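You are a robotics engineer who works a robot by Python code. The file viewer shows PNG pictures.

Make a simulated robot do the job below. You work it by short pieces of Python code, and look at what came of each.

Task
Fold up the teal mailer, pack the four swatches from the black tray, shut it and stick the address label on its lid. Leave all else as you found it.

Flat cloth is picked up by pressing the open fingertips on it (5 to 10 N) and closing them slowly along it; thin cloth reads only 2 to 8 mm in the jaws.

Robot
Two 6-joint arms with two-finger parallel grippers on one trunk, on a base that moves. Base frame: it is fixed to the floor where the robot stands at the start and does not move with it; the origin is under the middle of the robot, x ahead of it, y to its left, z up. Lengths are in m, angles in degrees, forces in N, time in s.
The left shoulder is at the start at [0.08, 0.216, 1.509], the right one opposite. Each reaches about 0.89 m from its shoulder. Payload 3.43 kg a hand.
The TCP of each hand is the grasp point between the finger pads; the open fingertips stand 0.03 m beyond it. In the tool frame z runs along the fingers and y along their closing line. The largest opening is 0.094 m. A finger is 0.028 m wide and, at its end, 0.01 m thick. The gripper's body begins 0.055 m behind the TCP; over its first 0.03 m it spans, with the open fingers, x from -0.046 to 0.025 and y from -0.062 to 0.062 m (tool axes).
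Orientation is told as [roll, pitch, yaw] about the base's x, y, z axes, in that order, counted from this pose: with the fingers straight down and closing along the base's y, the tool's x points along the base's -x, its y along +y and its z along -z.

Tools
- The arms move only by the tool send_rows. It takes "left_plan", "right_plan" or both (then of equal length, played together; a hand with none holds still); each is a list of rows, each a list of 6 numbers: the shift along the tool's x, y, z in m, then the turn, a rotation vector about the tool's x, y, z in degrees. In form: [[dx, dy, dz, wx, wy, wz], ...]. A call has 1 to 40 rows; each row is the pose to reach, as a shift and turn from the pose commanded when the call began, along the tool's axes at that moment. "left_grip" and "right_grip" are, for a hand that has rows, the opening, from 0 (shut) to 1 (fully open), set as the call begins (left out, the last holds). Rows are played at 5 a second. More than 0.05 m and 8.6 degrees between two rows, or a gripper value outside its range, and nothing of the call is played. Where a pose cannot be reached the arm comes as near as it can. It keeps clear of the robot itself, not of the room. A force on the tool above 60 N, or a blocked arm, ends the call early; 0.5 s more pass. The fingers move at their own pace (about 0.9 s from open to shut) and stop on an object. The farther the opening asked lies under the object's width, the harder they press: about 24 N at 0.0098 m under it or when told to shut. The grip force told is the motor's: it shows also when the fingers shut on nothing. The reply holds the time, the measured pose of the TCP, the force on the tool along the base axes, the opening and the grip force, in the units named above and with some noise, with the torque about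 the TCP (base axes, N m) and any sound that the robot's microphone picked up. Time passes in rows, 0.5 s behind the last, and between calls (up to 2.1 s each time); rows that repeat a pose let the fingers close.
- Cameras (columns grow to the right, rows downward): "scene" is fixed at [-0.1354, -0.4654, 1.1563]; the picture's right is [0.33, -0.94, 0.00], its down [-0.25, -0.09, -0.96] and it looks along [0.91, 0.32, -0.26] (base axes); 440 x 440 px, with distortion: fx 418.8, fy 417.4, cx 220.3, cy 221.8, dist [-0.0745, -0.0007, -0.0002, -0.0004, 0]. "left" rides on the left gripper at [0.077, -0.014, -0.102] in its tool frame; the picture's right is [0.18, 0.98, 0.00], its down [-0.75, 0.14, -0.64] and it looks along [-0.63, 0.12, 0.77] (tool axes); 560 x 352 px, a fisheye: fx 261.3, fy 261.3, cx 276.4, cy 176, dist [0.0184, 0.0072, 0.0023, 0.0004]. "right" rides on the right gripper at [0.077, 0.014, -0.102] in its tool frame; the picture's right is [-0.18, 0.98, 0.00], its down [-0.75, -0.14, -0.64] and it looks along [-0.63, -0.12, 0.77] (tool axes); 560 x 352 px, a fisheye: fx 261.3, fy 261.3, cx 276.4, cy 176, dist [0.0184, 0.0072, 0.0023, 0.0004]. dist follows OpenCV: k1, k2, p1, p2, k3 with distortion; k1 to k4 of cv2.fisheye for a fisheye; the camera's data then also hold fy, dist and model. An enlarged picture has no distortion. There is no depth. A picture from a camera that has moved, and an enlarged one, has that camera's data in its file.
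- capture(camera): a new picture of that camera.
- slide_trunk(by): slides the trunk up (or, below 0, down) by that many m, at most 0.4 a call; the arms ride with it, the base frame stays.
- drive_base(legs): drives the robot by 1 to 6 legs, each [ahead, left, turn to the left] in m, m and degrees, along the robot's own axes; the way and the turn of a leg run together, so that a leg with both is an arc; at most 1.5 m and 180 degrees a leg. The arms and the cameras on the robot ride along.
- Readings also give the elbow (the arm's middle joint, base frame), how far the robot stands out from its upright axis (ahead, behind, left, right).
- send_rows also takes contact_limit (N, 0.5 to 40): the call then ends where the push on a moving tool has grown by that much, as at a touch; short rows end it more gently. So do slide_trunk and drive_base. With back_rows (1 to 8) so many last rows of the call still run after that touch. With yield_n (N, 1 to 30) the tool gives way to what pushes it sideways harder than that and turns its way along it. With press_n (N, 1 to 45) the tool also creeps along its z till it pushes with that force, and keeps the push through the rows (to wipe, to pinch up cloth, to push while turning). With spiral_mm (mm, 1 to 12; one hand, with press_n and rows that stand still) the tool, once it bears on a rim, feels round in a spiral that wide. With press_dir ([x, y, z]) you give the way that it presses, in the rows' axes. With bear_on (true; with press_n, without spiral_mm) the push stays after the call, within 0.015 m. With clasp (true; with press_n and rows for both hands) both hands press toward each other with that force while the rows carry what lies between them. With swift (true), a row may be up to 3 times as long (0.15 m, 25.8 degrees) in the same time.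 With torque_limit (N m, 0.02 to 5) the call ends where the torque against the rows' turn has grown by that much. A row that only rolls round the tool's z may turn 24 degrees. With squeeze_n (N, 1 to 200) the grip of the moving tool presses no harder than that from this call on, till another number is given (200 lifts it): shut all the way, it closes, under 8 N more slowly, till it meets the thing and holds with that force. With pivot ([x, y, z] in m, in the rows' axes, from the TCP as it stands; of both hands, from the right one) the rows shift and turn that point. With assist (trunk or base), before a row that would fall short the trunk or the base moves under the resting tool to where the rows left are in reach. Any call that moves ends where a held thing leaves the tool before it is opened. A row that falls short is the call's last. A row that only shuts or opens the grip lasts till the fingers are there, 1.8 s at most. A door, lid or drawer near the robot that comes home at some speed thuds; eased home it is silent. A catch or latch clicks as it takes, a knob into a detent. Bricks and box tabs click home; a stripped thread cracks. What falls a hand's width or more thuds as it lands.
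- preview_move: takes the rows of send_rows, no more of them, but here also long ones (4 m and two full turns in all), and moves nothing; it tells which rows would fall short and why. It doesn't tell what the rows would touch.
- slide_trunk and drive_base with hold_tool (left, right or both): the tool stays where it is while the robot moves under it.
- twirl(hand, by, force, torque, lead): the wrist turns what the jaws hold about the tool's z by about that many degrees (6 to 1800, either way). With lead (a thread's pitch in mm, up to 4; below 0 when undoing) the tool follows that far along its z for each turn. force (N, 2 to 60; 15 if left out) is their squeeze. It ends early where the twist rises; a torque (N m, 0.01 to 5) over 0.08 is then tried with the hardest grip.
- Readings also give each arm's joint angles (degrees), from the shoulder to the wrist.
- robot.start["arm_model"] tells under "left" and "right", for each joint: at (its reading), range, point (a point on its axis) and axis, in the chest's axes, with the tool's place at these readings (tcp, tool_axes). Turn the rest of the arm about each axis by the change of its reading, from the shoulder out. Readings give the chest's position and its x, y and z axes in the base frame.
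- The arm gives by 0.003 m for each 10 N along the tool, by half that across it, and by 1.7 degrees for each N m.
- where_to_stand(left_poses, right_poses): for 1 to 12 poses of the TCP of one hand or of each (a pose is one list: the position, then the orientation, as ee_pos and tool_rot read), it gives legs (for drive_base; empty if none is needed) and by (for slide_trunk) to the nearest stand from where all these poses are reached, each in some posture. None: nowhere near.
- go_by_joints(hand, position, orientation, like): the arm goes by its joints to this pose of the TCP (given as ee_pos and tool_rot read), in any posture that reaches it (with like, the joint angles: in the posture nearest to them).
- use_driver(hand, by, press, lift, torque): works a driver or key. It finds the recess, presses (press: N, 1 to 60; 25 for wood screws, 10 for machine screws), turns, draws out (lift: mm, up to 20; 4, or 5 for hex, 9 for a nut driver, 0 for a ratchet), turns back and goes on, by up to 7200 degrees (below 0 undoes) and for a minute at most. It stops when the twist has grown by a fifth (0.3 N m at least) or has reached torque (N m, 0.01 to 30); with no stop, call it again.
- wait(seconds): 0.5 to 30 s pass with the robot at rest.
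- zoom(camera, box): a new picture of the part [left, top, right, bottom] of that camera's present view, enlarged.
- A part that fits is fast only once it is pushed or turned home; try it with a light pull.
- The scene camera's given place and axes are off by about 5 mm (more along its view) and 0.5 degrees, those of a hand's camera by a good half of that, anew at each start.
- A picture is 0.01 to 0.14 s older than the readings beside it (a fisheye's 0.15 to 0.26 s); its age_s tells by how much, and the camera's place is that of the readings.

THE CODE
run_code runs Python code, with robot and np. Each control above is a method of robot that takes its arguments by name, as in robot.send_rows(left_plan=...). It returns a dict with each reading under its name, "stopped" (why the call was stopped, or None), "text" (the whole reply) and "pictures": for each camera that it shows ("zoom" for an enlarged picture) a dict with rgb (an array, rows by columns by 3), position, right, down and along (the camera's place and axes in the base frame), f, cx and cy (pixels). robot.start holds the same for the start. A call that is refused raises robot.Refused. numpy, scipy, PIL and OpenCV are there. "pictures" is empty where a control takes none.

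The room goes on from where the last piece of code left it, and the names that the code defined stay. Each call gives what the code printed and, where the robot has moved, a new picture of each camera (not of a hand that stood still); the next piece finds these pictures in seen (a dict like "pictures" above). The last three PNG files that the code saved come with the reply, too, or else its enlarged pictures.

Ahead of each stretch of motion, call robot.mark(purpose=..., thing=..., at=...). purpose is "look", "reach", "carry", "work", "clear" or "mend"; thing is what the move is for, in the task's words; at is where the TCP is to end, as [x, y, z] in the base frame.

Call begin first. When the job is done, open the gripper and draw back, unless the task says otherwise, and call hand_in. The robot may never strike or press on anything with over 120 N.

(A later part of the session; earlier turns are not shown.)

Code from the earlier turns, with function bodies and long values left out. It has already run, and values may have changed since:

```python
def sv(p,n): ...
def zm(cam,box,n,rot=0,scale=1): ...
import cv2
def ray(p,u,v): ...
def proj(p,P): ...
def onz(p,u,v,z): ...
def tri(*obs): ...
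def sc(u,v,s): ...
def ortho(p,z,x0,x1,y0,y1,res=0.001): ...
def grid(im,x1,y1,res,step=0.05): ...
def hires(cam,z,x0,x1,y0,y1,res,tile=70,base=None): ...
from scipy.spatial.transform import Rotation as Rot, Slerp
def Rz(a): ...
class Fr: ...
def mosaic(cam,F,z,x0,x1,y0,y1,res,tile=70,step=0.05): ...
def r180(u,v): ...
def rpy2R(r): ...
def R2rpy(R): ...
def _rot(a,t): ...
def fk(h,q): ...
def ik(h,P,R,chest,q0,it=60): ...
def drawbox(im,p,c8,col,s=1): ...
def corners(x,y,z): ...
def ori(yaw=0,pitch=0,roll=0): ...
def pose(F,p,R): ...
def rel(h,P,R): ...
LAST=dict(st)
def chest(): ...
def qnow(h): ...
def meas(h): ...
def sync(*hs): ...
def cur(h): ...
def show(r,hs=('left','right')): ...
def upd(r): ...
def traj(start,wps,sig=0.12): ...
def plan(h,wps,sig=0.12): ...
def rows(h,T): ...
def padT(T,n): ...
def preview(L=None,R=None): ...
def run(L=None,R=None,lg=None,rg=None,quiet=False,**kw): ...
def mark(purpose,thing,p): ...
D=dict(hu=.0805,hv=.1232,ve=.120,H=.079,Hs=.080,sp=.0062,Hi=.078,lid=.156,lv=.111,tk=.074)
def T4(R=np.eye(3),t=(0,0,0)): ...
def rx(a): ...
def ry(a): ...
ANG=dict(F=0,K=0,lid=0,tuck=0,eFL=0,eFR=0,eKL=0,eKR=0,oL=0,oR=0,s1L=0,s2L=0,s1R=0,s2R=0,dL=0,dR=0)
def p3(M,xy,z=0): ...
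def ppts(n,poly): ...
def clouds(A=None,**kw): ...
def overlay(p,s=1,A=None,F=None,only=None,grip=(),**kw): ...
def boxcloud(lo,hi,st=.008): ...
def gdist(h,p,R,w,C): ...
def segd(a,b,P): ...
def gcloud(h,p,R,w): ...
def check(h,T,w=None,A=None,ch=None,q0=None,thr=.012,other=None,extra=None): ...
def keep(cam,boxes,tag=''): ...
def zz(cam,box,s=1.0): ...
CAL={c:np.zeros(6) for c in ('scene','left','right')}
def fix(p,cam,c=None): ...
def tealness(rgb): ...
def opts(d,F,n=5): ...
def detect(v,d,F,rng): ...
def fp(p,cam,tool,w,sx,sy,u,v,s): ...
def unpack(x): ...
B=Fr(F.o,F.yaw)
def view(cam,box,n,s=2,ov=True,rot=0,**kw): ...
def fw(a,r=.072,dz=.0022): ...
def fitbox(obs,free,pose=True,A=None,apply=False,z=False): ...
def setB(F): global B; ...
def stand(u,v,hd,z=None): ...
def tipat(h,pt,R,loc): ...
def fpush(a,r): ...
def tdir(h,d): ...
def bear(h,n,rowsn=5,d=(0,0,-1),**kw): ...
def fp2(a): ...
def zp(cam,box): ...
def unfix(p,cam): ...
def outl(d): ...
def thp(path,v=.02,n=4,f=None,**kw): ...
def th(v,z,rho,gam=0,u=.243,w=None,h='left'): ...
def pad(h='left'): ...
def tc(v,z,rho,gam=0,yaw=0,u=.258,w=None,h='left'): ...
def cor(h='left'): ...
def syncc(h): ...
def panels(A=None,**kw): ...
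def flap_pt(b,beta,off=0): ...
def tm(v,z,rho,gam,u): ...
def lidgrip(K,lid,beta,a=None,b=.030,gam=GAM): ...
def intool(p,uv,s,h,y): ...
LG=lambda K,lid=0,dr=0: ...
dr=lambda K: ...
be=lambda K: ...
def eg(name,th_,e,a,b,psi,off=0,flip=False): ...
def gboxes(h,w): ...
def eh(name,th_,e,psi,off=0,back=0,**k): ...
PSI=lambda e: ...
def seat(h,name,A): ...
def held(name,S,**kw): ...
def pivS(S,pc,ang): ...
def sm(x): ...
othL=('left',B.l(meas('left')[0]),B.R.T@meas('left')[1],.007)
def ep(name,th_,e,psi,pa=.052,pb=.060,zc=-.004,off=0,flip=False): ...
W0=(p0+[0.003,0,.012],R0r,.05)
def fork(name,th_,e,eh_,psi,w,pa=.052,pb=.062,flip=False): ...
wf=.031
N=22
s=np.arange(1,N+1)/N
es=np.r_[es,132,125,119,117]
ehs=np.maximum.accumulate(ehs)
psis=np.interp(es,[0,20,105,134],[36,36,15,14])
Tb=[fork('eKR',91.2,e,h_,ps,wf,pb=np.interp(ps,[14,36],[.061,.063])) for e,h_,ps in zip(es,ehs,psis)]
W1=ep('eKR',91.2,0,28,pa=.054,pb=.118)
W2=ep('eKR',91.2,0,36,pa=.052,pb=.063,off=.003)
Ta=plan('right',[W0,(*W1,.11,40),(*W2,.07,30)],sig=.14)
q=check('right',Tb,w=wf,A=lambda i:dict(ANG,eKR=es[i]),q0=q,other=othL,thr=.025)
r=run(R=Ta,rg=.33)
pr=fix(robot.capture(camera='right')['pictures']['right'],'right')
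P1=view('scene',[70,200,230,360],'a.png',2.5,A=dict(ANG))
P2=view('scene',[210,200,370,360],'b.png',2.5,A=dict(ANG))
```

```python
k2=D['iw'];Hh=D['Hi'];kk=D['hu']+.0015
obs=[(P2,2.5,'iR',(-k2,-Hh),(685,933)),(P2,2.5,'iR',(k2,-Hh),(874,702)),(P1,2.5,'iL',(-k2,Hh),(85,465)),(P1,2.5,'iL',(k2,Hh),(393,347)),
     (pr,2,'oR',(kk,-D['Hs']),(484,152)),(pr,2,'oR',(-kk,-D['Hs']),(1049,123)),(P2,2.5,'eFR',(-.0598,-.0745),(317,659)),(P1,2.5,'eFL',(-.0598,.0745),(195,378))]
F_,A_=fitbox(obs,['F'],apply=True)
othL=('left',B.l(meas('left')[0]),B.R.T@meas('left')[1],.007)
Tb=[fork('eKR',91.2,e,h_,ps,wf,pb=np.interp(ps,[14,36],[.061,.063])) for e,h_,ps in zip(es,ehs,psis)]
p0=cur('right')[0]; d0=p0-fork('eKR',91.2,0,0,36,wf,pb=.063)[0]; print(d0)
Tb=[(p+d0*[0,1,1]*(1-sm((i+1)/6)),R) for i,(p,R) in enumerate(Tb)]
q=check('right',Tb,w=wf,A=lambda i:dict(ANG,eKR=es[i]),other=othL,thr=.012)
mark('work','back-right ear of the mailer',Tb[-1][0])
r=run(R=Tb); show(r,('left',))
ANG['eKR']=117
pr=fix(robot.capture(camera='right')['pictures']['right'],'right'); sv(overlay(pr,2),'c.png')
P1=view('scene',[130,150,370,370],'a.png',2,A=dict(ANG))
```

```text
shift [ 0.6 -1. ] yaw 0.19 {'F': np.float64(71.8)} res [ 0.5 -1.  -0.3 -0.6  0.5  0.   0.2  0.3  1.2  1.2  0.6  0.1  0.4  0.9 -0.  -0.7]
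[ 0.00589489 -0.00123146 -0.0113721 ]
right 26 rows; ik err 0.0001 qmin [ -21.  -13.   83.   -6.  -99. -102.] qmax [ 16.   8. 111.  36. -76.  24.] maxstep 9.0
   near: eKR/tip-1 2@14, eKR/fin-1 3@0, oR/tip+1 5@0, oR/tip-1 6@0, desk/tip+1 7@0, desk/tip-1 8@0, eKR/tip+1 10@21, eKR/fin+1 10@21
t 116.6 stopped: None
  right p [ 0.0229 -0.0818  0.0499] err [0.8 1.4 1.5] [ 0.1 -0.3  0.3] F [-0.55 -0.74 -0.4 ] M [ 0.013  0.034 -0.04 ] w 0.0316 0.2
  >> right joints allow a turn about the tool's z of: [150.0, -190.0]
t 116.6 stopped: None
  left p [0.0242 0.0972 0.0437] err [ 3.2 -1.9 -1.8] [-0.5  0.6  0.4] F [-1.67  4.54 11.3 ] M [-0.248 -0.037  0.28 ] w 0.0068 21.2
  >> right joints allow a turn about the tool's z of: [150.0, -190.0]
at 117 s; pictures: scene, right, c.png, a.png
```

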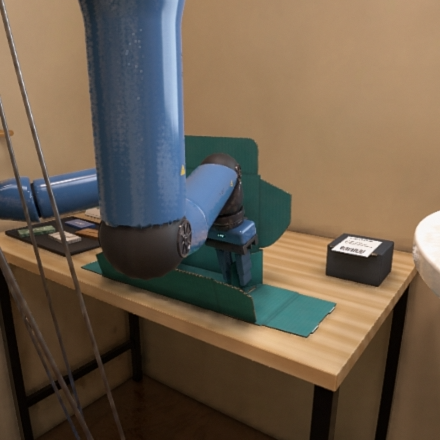

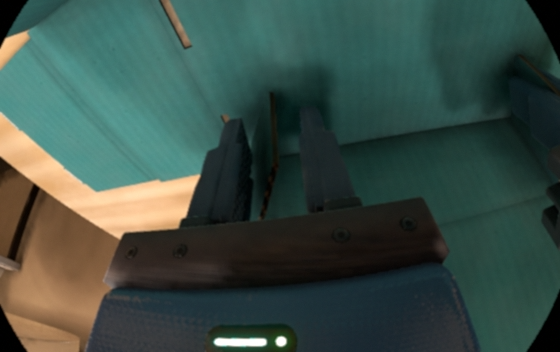

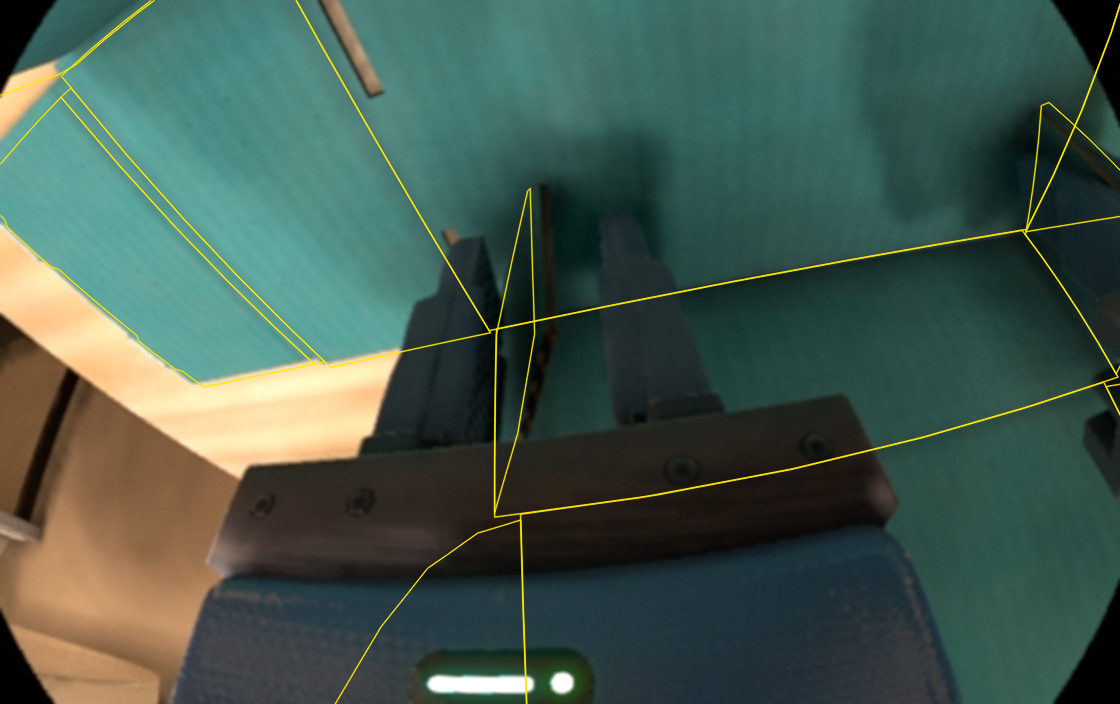

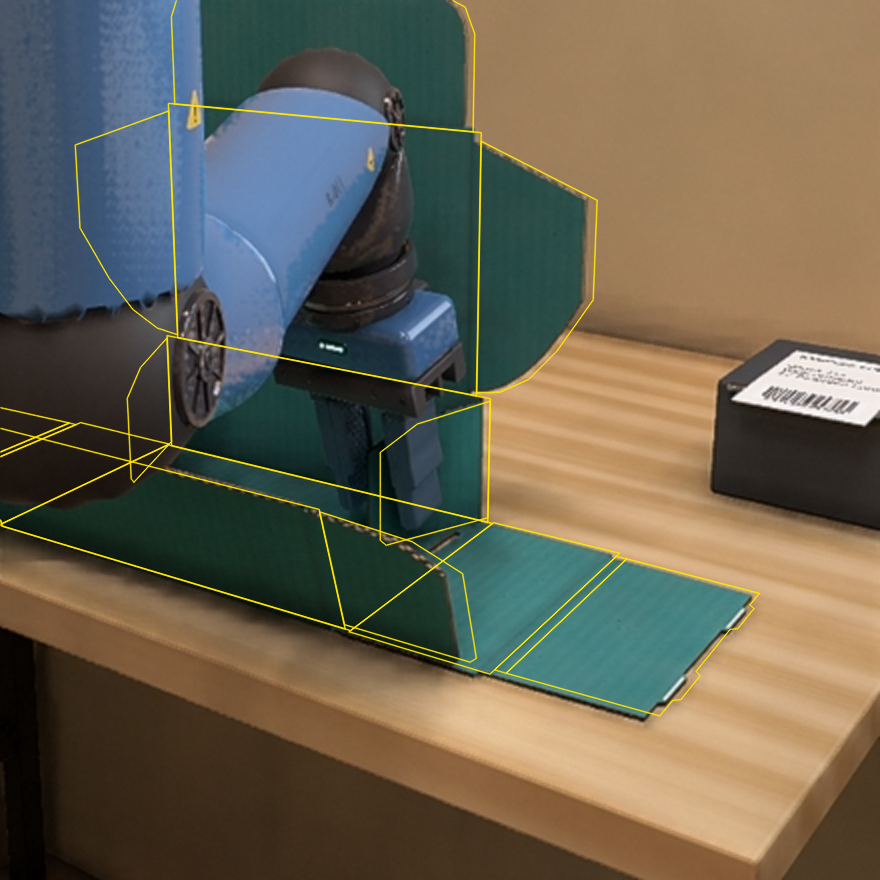

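```python
P2=view('scene',[210,230,350,350],'b.png',2.5,ov=False)
P3=view('right',[170,40,370,240],'a.png',1.5,ov=False)
sv(cv2.resize(pr['rgb'],None,fx=2,fy=2,interpolation=cv2.INTER_CUBIC),'c.png')
```

```text
at 117 s; pictures: b.png, a.png, c.png
```

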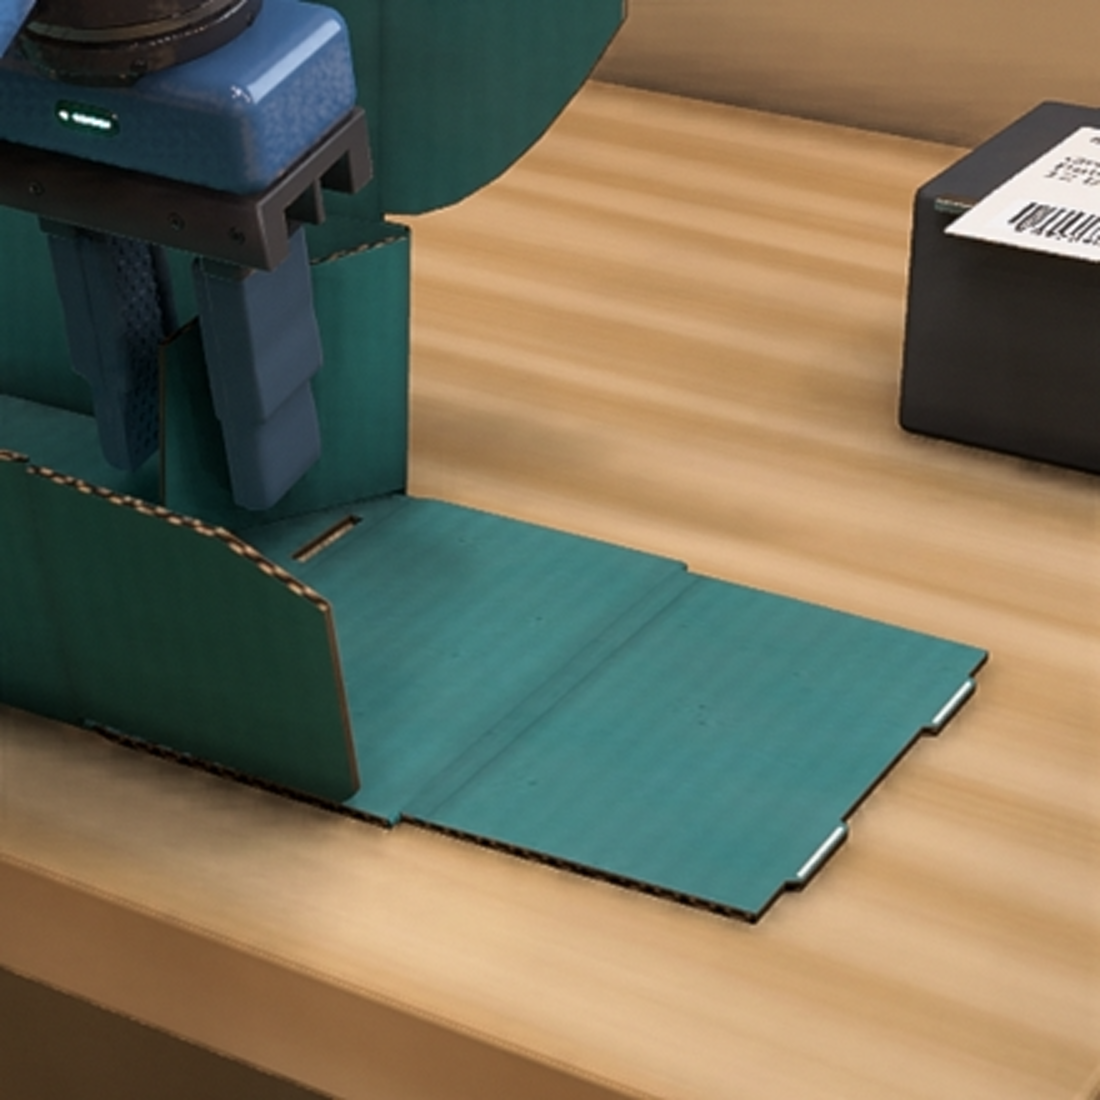

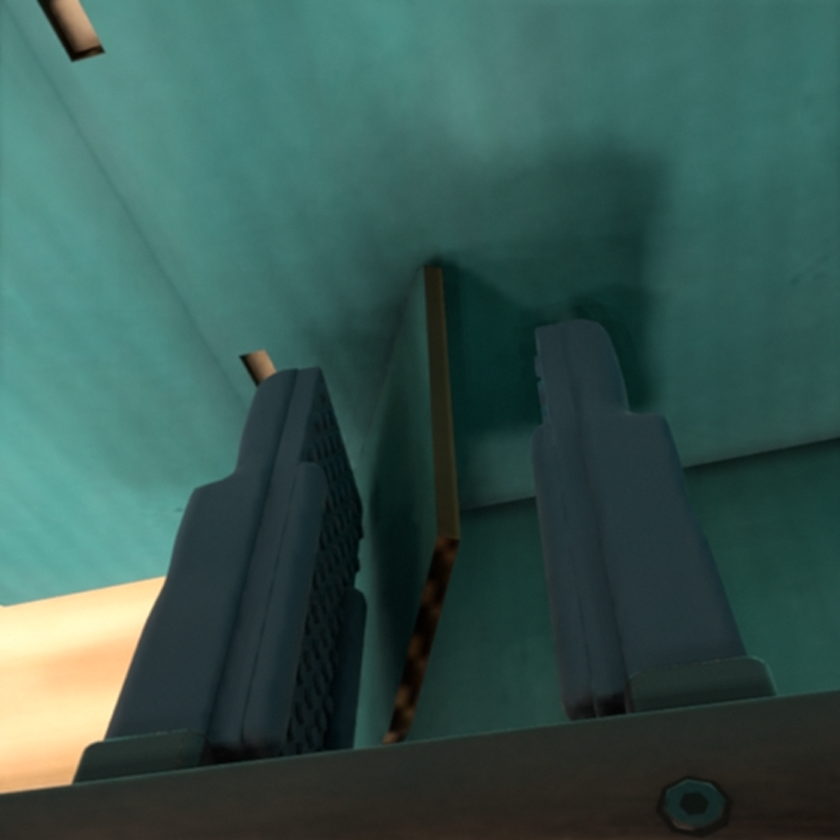

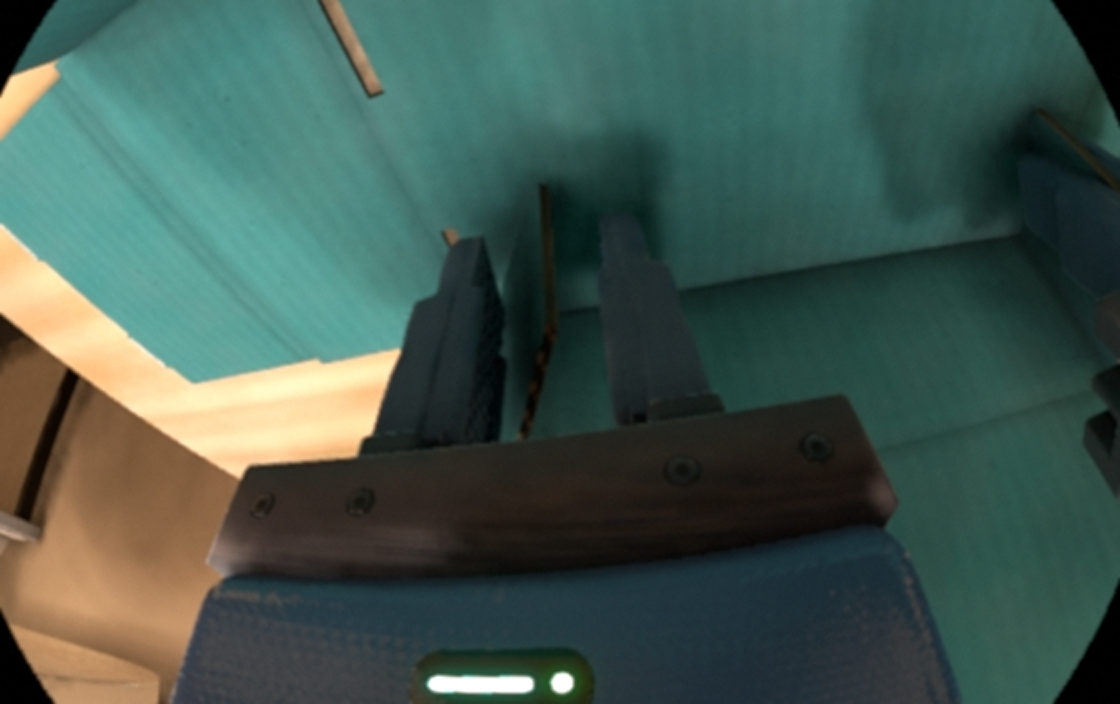

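```python
obs=[(P2,2.5,'iR',(-k2,-Hh,.0015),(756,912)),(P2,2.5,'iR',(k2,-Hh,.0015),(989,651)),(P2,2.5,'oR',(kk,-D['Hs'],.0015),(686,563)),(P2,2.5,'oR',(-kk,-D['Hs'],.0015),(393,821)),
     (P2,2.5,'eFR',(-.0598,-.0745),(328,606)),(pr,2,'iR',(k2,-Hh),(193,381)),(pr,2,'oR',(kk,-D['Hs']),(324,363)),(pr,2,'oR',(-kk,-D['Hs']),(55,61)),
     (pr,2,'base',((D['hu']-.0015,-.1,.0015),(D['hu']-.0015,.1,.0015)),(850,260)),(pr,2,'base',((D['hu']-.0015,-.1,.0015),(D['hu']-.0015,.1,.0015)),(1000,238)),
     (P3,1.5,'eKR',(.0598,-.0745),(448,541)),(P3,1.5,'eKR',(.0069,-.0745),(433,267)),(pr,2,'eKL',(.0069,.0745),(1042,112))]
F_,A_=fitbox(obs,['F','eKR','eKL'],apply=True)
othL=('left',B.l(meas('left')[0]),B.R.T@meas('left')[1],.007)
print(B.yaw,B.o,othL[1]); 
p,R=B.l(meas('right')[0]),B.R.T@meas('right')[1]
M=panels(ANG)['eKR'][0]; pts=np.array([[x,y*.0158,.03] for x in (-.0135,.0135) for y in (1,-1)]+[[x,y*.0138,.004] for x in (-.014,.014) for y in (1,-1)]); print(((pts@R.T+p-M[:3,3])@M[:3,2]).round(4))
S=np.linalg.inv(panels(ANG)['eKL'][0])@T4(othL[2],othL[1]); print(S.round(3))
```

```text
shift [0.1 2.6] yaw -1.46 {'F': np.float64(71.1), 'eKR': np.float64(119.0), 'eKL': np.float64(112.3)} res [-0.   0.1  0.4  0.   1.8 -0.5  0.3 -0.7  0.7  0.5  0.9 -0.7  0.4 -1.   1.  -1.6 -0.4  0.1  0.3 -0.6 -0.  -0.8 -0.  -0.1]
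-14.564639695995663 [ 0.62049599 -0.13932427  0.79997018] [0.02165226 0.09522945 0.04372982]
[ 0.0271 -0.0014  0.0157 -0.0127  0.0226 -0.0022  0.0109 -0.014 ]
[[-0.368  0.005 -0.93   0.043]
 [ 0.93  -0.01  -0.368  0.061]
 [-0.011 -1.    -0.    -0.001]
 [ 0.     0.     0.     1.   ]]
at 117 s; pictures: none, as the robot has not moved
```

```python
sync('right')
Wa=fork('eKR',91.2,101,88,12,wf,pb=.061)
Wb=(Wa[0]+Wa[1]@[0,0,-.062],Rz(-6)@Wa[1])
G=ep('eFR',71,0,5,pa=.052,pb=.050,flip=True)
Gp=(G[0]+G[1]@[0,0,-.072],G[1])
Wc=(np.array([-.03,-.125,.135]),Slerp([0,1],Rot.from_matrix([Wb[1],Gp[1]]))(.5).as_matrix())
Tc=plan('right',[(*Wa,.025,20),(*Wb,.10,35),(*Wc,.12,38),(*Gp,.12,38),(*G,.08,35)],sig=.13)
q=check('right',Tc,w=wf,A=dict(ANG,eKR=112),other=othL,thr=.015)
N=22; s=np.arange(1,N+1)/N; ef=132*(sm(s)*.5+.5*s); ef=np.r_[ef,132]; Ff=np.interp(ef,[0,60],[71,76])
Td=[ep('eFR',f,e,5,pa=.052,pb=.050,flip=True) for e,f in zip(ef,Ff)]
q=check('right',Td,w=.007,A=lambda i:dict(ANG,eKR=112,eFR=ef[i],F=Ff[i]),q0=q,other=othL,thr=.02)
print(max(np.degrees(Rot.from_matrix(a[1]@b[1].T).magnitude()) for a,b in zip((Tc+Td)[1:],(Tc+Td)[:-1])))
preview(R=Tc+Td)
```

```text
right 25 rows; ik err 0.0001 qmin [ -20.  -33.  107.   -5. -101.   15.] qmax [  1.  -6. 137.   6. -75.  89.] maxstep 6.0
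   near: eKR/tip-1 -2@0, eKR/fin-1 0@0, eKR/tip+1 8@5, eKR/fin+1 8@4, desk/tip-1 9@24
right 23 rows; ik err 0.0001 qmin [-26. -29. 116.  -7. -95. -17.] qmax [ -1. -14. 124.   5. -76.  85.] maxstep 6.0
   near: eFR/tip-1 3@8, eFR/fin-1 3@8, eFR/tip+1 3@6, eFR/fin+1 3@6, F/fin+1 13@21, desk/tip-1 14@0, F/tip+1 16@21, oR/tip-1 16@1, oR/tip+1 19@0, desk/tip+1 20@0, other/wrist 32@21, other/body 39@21
7.488627991174738
preview 48 every row is in reach
at 117 s; pictures: scene
```

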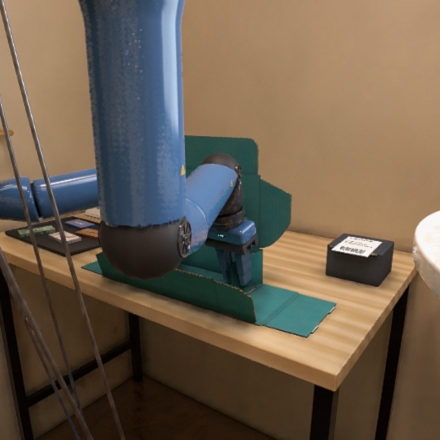

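```python
mark('reach','front-right ear of the mailer',Tc[-1][0])
r=run(R=Tc); show(r,('left',))
ANG['eKR']=110
pr=fix(robot.capture(camera='right')['pictures']['right'],'right'); sv(overlay(pr,2),'c.png')
P1=view('scene',[150,170,370,370],'a.png',2,A=dict(ANG))
```

```text
t 122.0 stopped: None
  right p [-0.0954 -0.1683  0.0477] err [-1.  -1.1  0.8] [-0.2  0.3  0.1] F [ 0.07  0.53 -0.5 ] M [-0.015  0.017  0.02 ] w 0.0315 0.1
  >> right joints allow a turn about the tool's z of: [80.0, -260.0]
t 122.0 stopped: None
  left p [0.0217 0.095  0.0437] err [ 3.3 -2.  -1.8] [-0.5  0.6  0.3] F [-1.55  2.8  10.6 ] M [-0.189 -0.028  0.24 ] w 0.0068 20.3
  >> right joints allow a turn about the tool's z of: [80.0, -260.0]
at 122 s; pictures: scene, right, c.png, a.png
```

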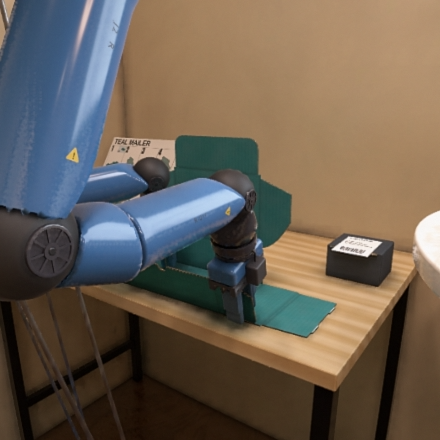

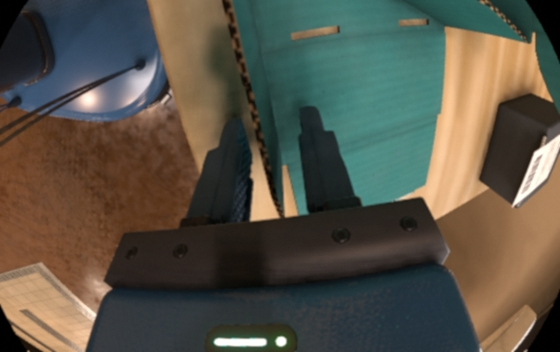

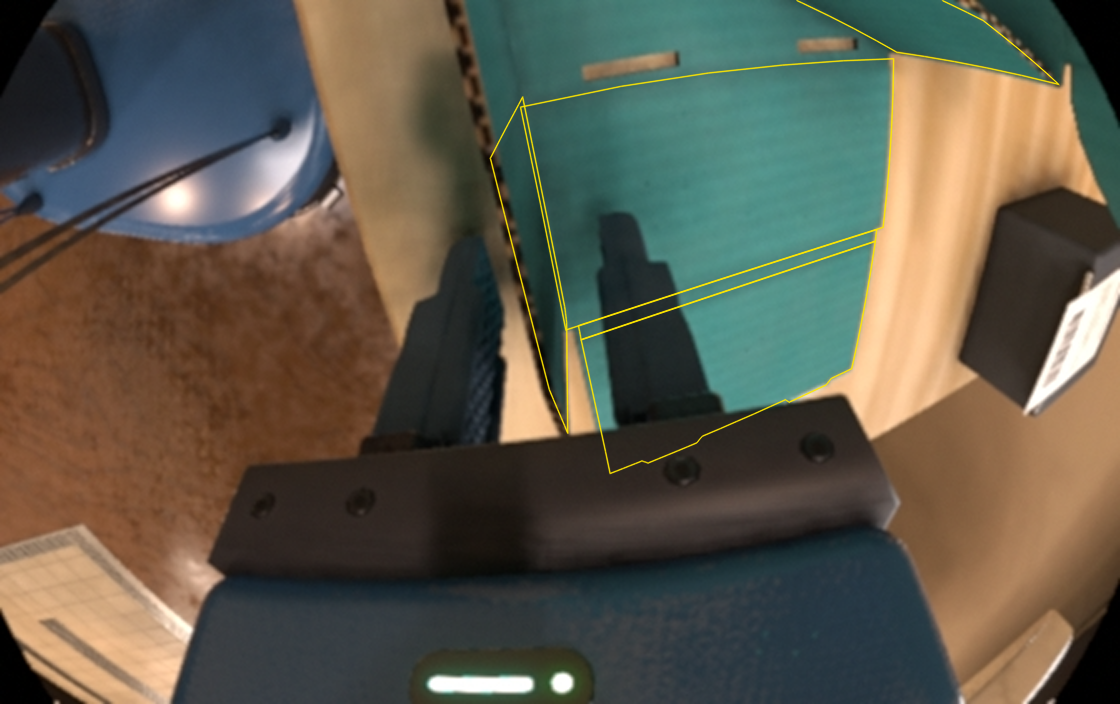

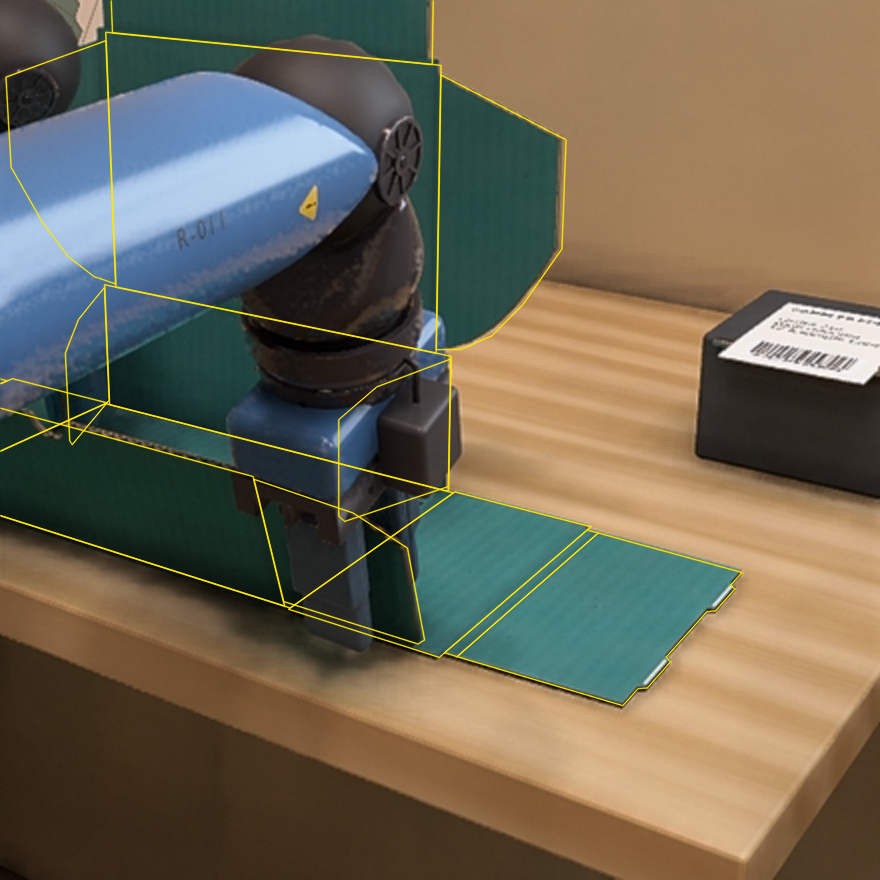

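```python
sync('right'); d0=cur('right')[0]-ep('eFR',71,0,5,pa=.052,pb=.050,flip=True)[0]; d0[0]=0; print(d0)
# keep the seat as it is
S=np.linalg.inv(panels(ANG,F=71.5,eFR=0)['eFR'][0])@T4(cur('right')[1],cur('right')[0]); S[2,3]=0
Ff=np.interp(ef,[0,60],[71.5,76]); Td=[held('eFR',S,F=f,eFR=e) for e,f in zip(ef,Ff)]
mark('work','front-right ear of the mailer',Td[-1][0])
r=run(R=[cur('right')],rg=0)
if .004<LAST['right_gripper_width']<.009:
    r=run(R=Td); show(r,('left',)); ANG.update(F=76,eFR=132)
pr=fix(robot.capture(camera='right')['pictures']['right'],'right'); sv(overlay(pr,2),'c.png')
P1=view('scene',[150,170,370,370],'a.png',2,A=dict(ANG))
```

```text
[ 0.         -0.00110714  0.00083054]
t 123.0 stopped: None
  right p [-0.0953 -0.1668  0.0476] err [ 0.1  1.5 -0.1] [-0.1  0.1  0.1] F [-0.49  0.7   0.  ] M [0.038 0.051 0.05 ] w 0.0065 23.9
  >> right joints allow a turn about the tool's z of: [80.0, -260.0]
t 127.7 stopped: None
  right p [-0.0552 -0.0845  0.0563] err [-1.1 -0.9 -1.9] [-0.  -0.  -0.1] F [-1.8  -7.39 -0.6 ] M [-0.127  0.05   0.07 ] w 0.0065 23.9
  >> right joints allow a turn about the tool's z of: [190.0, -150.0]
t 127.7 stopped: None
  left p [0.0233 0.0954 0.0435] err [ 4.9 -1.6 -2. ] [-0.5  0.6  0.3] F [ 1.68  7.46 13.5 ] M [-0.303  0.014  0.22 ] w 0.0068 20.2
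  >> right joints allow a turn about the tool's z of: [190.0, -150.0]
at 128 s; pictures: scene, right, c.png, a.png
```

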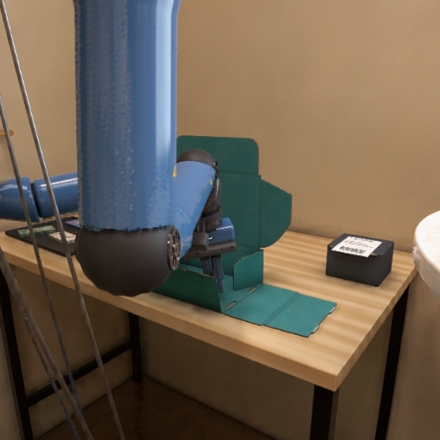

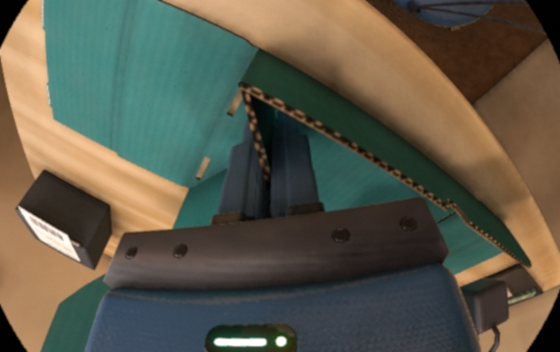

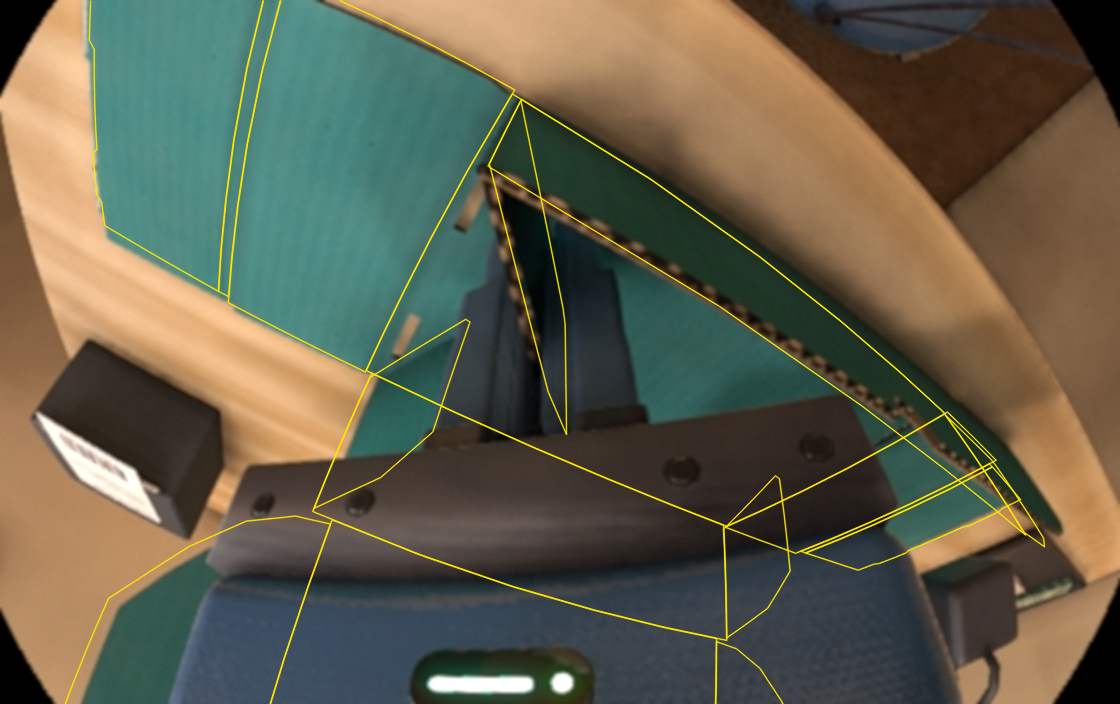

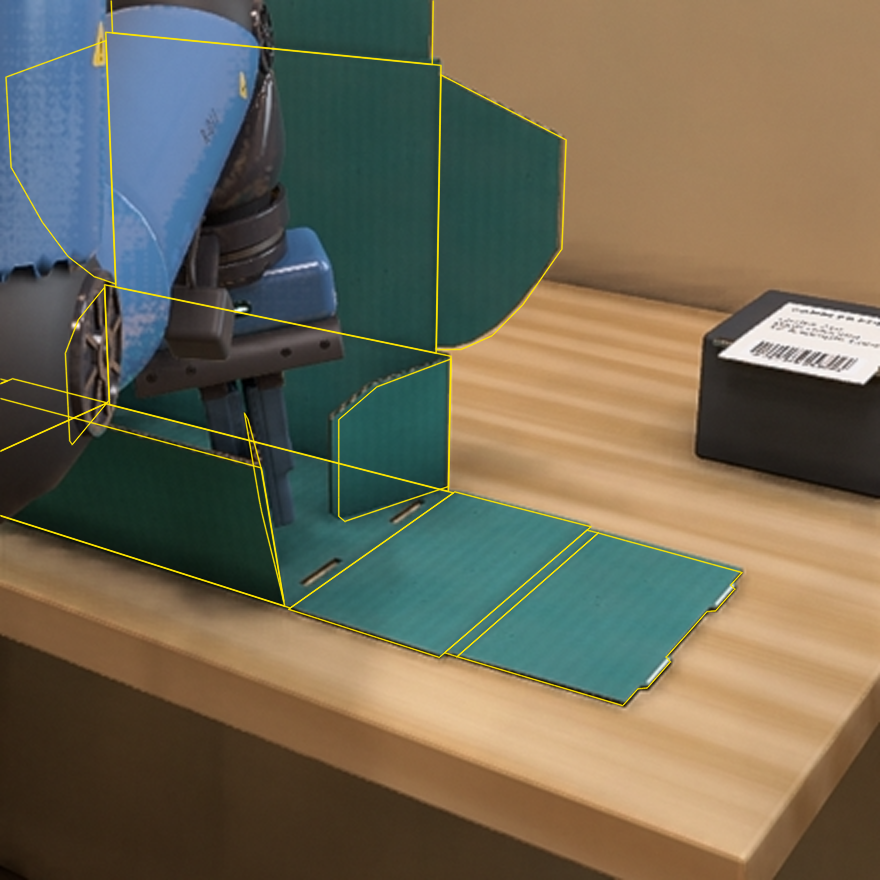

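```python
syncc('right')
wH=.054; RH=ori(90,0,5)
def ecorner(name,th_,e):
    s=-1 if name[1]=='F' else 1; g=1 if name[2]=='L' else -1
    return p3(panels(ANG,**{name[1]:th_,name:e})[name][0],np.array([[s*.0715,g*.05]]))[0]
print(RH[:,1], ecorner('eFR',71,65), ecorner('eFR',91.3,116), ecorner('eKR',91.3,113))
sy=-np.sign(RH[0,1])   # tool-y sign of the near finger
def H2(pt,R=RH): return tipat('right',pt,R,[0,sy*(wH/2+.005),.03]),R
p0,Rr=cur('right'); n_=panels(ANG)['eFR'][0][:3,2]
Wa=(p0-n_*.014+Rr@[0,0,-.008],Rr); Wb=(p0-n_*.018+Rr@[0,0,-.074],Rz(4)@Rr)
Wc=H2(ecorner('eFR',71,65)+[0,0,.016])
Te=[cur('right')]+plan('right',[(*Wa,.05,35),(*Wb,.11,35),(*Wc,.09,40)],sig=.12)
q=check('right',Te,w=wH,A=lambda i:dict(ANG,eKR=113,eFR=132 if i<2 else 100 if i<6 else 65,F=72),other=othL,thr=.015)
mark('reach','tops of the right ears of the mailer',Te[-1][0])
r=run(R=Te,rg=wH/.094); show(r,('left',)); ANG.update(F=71,eFR=65,eKR=113)
pr=fix(robot.capture(camera='right')['pictures']['right'],'right'); sv(overlay(pr,2),'c.png')
P1=view('scene',[190,220,350,360],'a.png',2.5,A=dict(ANG))
```

```text
[-1.  0.  0.] [-0.05927239 -0.13865758  0.08385783] [-0.03229052 -0.09560811  0.07196203] [ 0.03120526 -0.09799011  0.07193741]
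right 14 rows; ik err 0.0074 qmin [ -26.  -15.  116.   -7. -115.  -82.] qmax [ -6.  -5. 129.   6. -94. -17.] maxstep 10.0
   near: eFR/fin-1 -3@2, eFR/tip-1 -2@2, F/fin+1 2@0, F/tip+1 2@0, other/wrist 32@0, other/body 39@0
t 131.6 stopped: None
  right p [-0.0274 -0.1377  0.1311] err [-0.1  3.6  1.4] [-0.1 -0.9 -2. ] F [ 0.22 -0.46 -0.5 ] M [ 0.032 -0.002  0.   ] w 0.0535 0.0
  >> right hand out of reach, approached as far as the arm can: row 14 (row 14: joint 5 at its end (1 is at the shoulder); short by 0.003 m and 2.0 degrees)
  >> right joints allow a turn about the tool's z of: [250.0, -90.0]
t 131.6 stopped: None
  left p [0.023  0.0955 0.0435] err [ 4.6 -1.6 -2. ] [-0.5  0.6  0.2] F [-1.61  3.82 11.2 ] M [-0.262  0.015  0.15 ] w 0.0067 20.3
  >> right hand out of reach, approached as far as the arm can: row 14 (row 14: joint 5 at its end (1 is at the shoulder); short by 0.003 m and 2.0 degrees)
  >> right joints allow a turn about the tool's z of: [250.0, -90.0]
at 132 s; pictures: scene, right, c.png, a.png
```

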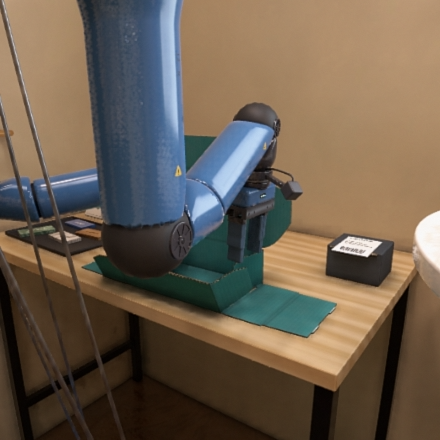

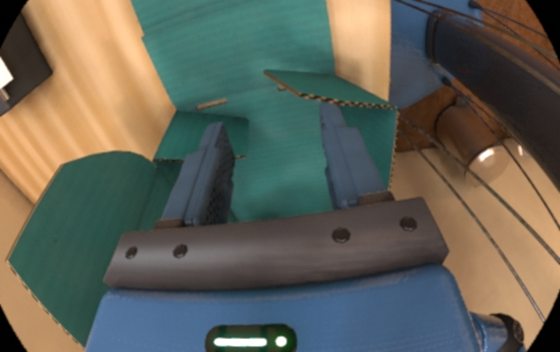

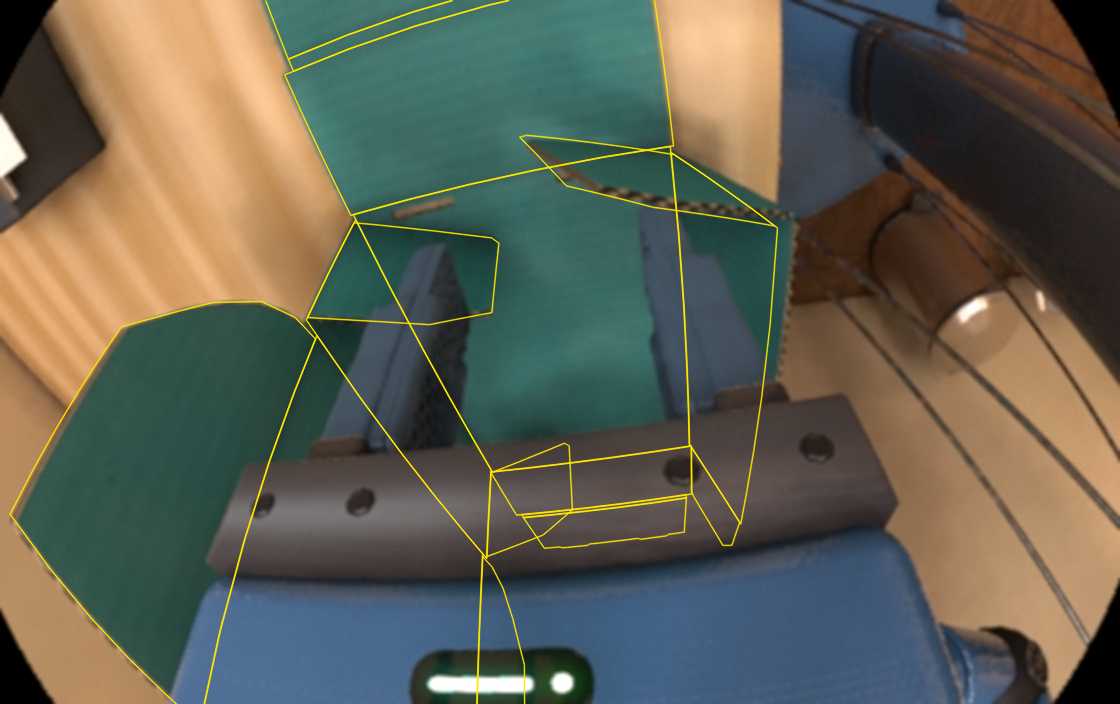

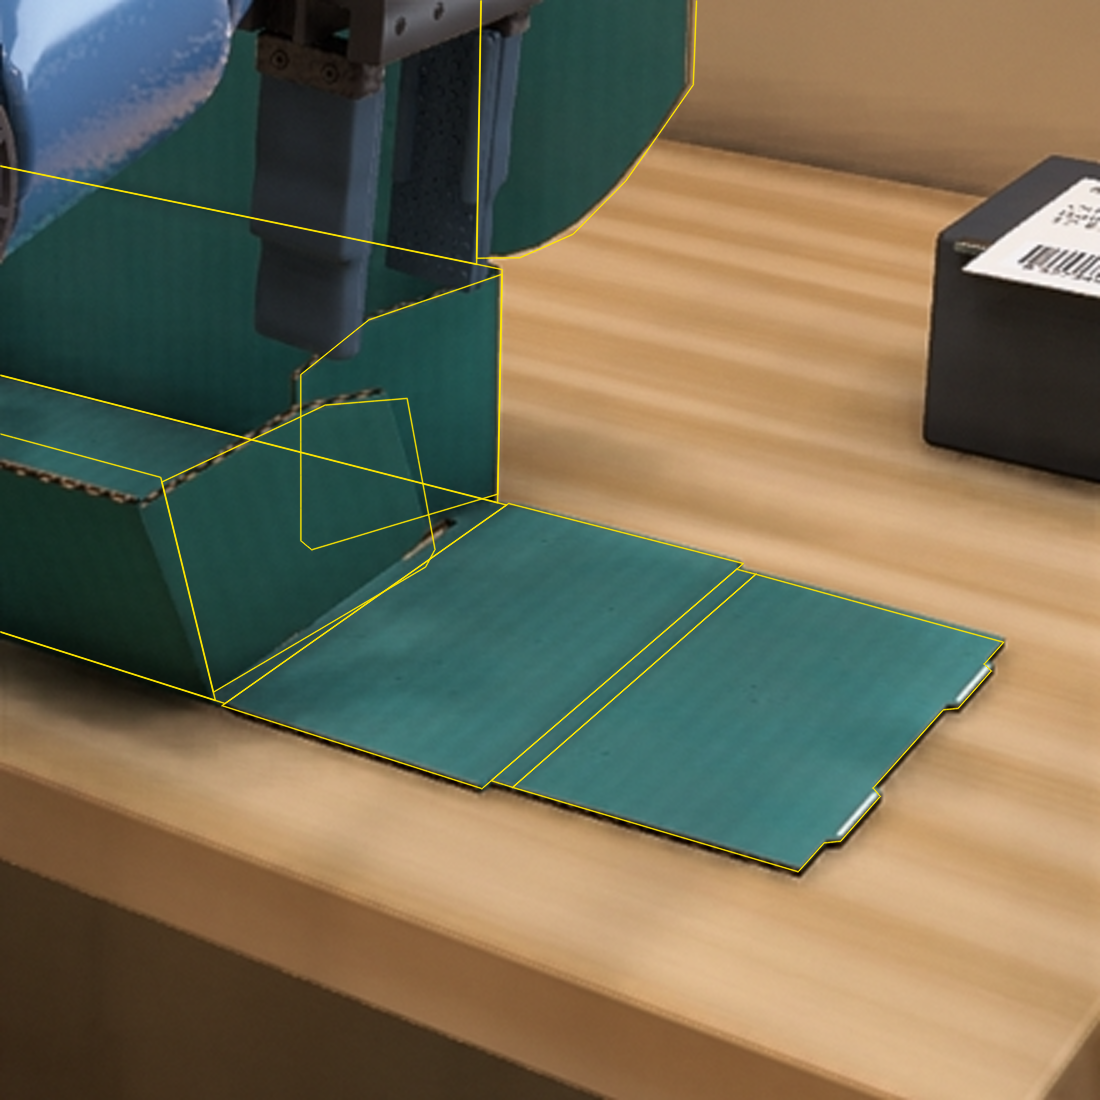

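```python
sync('right')
obs=[(P1,2.5,'iR',(-k2,-Hh),(799,871)),(P1,2.5,'iR',(k2,-Hh),(1005,640)),(P1,2.5,'oR',(kk,-D['Hs']),(742,561)),(P1,2.5,'oR',(-kk,-D['Hs']),(483,789)),
     (pr,2,'oR',(kk,-D['Hs']),(284,72)),(P1,2.5,'F',(-D['H'],-D['ve']),(140,501)),(pr,2,'F',(-D['H'],-D['ve']),(794,217)),
     (P1,2.5,'eFR',(-.0598,-.0745),(379,391)),(pr,2,'eFR',(-.0598,-.0745),(562,177)),(pr,2,'eFR',(-.0069,-.0745),(529,143)),(P1,2.5,'eKR',(.0598,-.0745),(296,375)),
     (P1,2.5,'K',(D['H'],-D['ve']),(500,268))]
F_,A_=fitbox(obs,['F','eFR','eKR'],apply=True)
othL=('left',B.l(meas('left')[0]),B.R.T@meas('left')[1],.007)
for pit in (0,3,6):
  for F1,e1 in ((ANG['F'],ANG['eFR']),(75,100),(91.3,116)):
    g=H2(ecorner('eFR',F1,e1),ori(90,pit,5)); q,e=ik('right',B.w(g[0]),B.R@g[1],chest(),qnow('right')); print(pit,round(F1),g[0].round(4),q.round(),round(e,4))
print(chest().o, qnow('right'))
```

```text
shift [-2.1 -0.5] yaw 0.37 {'F': np.float64(67.6), 'eFR': np.float64(66.7), 'eKR': np.float64(114.0)} res [ 0.5  0.4 -0.6  0.6 -0.1  0.8  0.1  0.4  0.6  0.6  2.9 -2.4 -1.2  1.1  3.8  0.4  6.4  3.8 -1.6 -0.2  0.1 -0.1 -0.1  0.7]
0 68 [-0.0316 -0.1399  0.115 ] [  -6.   -7.  121.    5. -113.  -83.] 0.0
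0 75 [-0.0178 -0.1115  0.1132] [ -11.   -4.  118.    5. -113.  -78.] 0.0
0 91 [-0.0003 -0.0982  0.1018] [ -13.   -2.  113.    5. -110.  -77.] 0.0
3 68 [-0.0332 -0.1401  0.1166] [  -6.   -9.  123.    5. -111.  -83.] 0.0
3 75 [-0.0194 -0.1116  0.1148] [ -11.   -6.  120.    5. -110.  -78.] 0.0
3 91 [-0.0019 -0.0984  0.1035] [ -13.   -4.  115.    4. -108.  -77.] 0.0
6 68 [-0.0349 -0.1402  0.1182] [  -6.  -11.  125.    5. -108.  -83.] 0.0
6 75 [-0.0211 -0.1117  0.1164] [ -12.   -8.  122.    4. -107.  -78.] 0.0
6 91 [-0.0036 -0.0985  0.105 ] [ -13.   -5.  117.    4. -105.  -76.] 0.0
[ 0.235  -0.0067  1.3883] [  -6.5   -5.9  122.6    5.3 -115.1  -79.9]
at 132 s; pictures: none, as the robot has not moved
```

```python
P1=view('scene',[200,250,270,320],'a.png',2,A=dict(ANG),grip=('right',),only=['eFR','F','eKR'])
P3=view('right',[230,30,430,190],'b.png',2,A=dict(ANG),grip=('right',),only=['eFR','F','eKR','base'])
print(CAL)
```

```text
{'scene': array([-0.00527018, -0.00213655,  0.00227209,  0.00423209, -0.00186473, -0.0019814 ]), 'left': array([ 0.00049714, -0.00160405,  0.00693127, -0.00537228,  0.0023686 , -0.00130331]), 'right': array([-0.00019844,  0.00047947,  0.00151452, -0.00419171,  0.00447714, -0.00174686])}
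at 132 s; pictures: a.png, b.png
```

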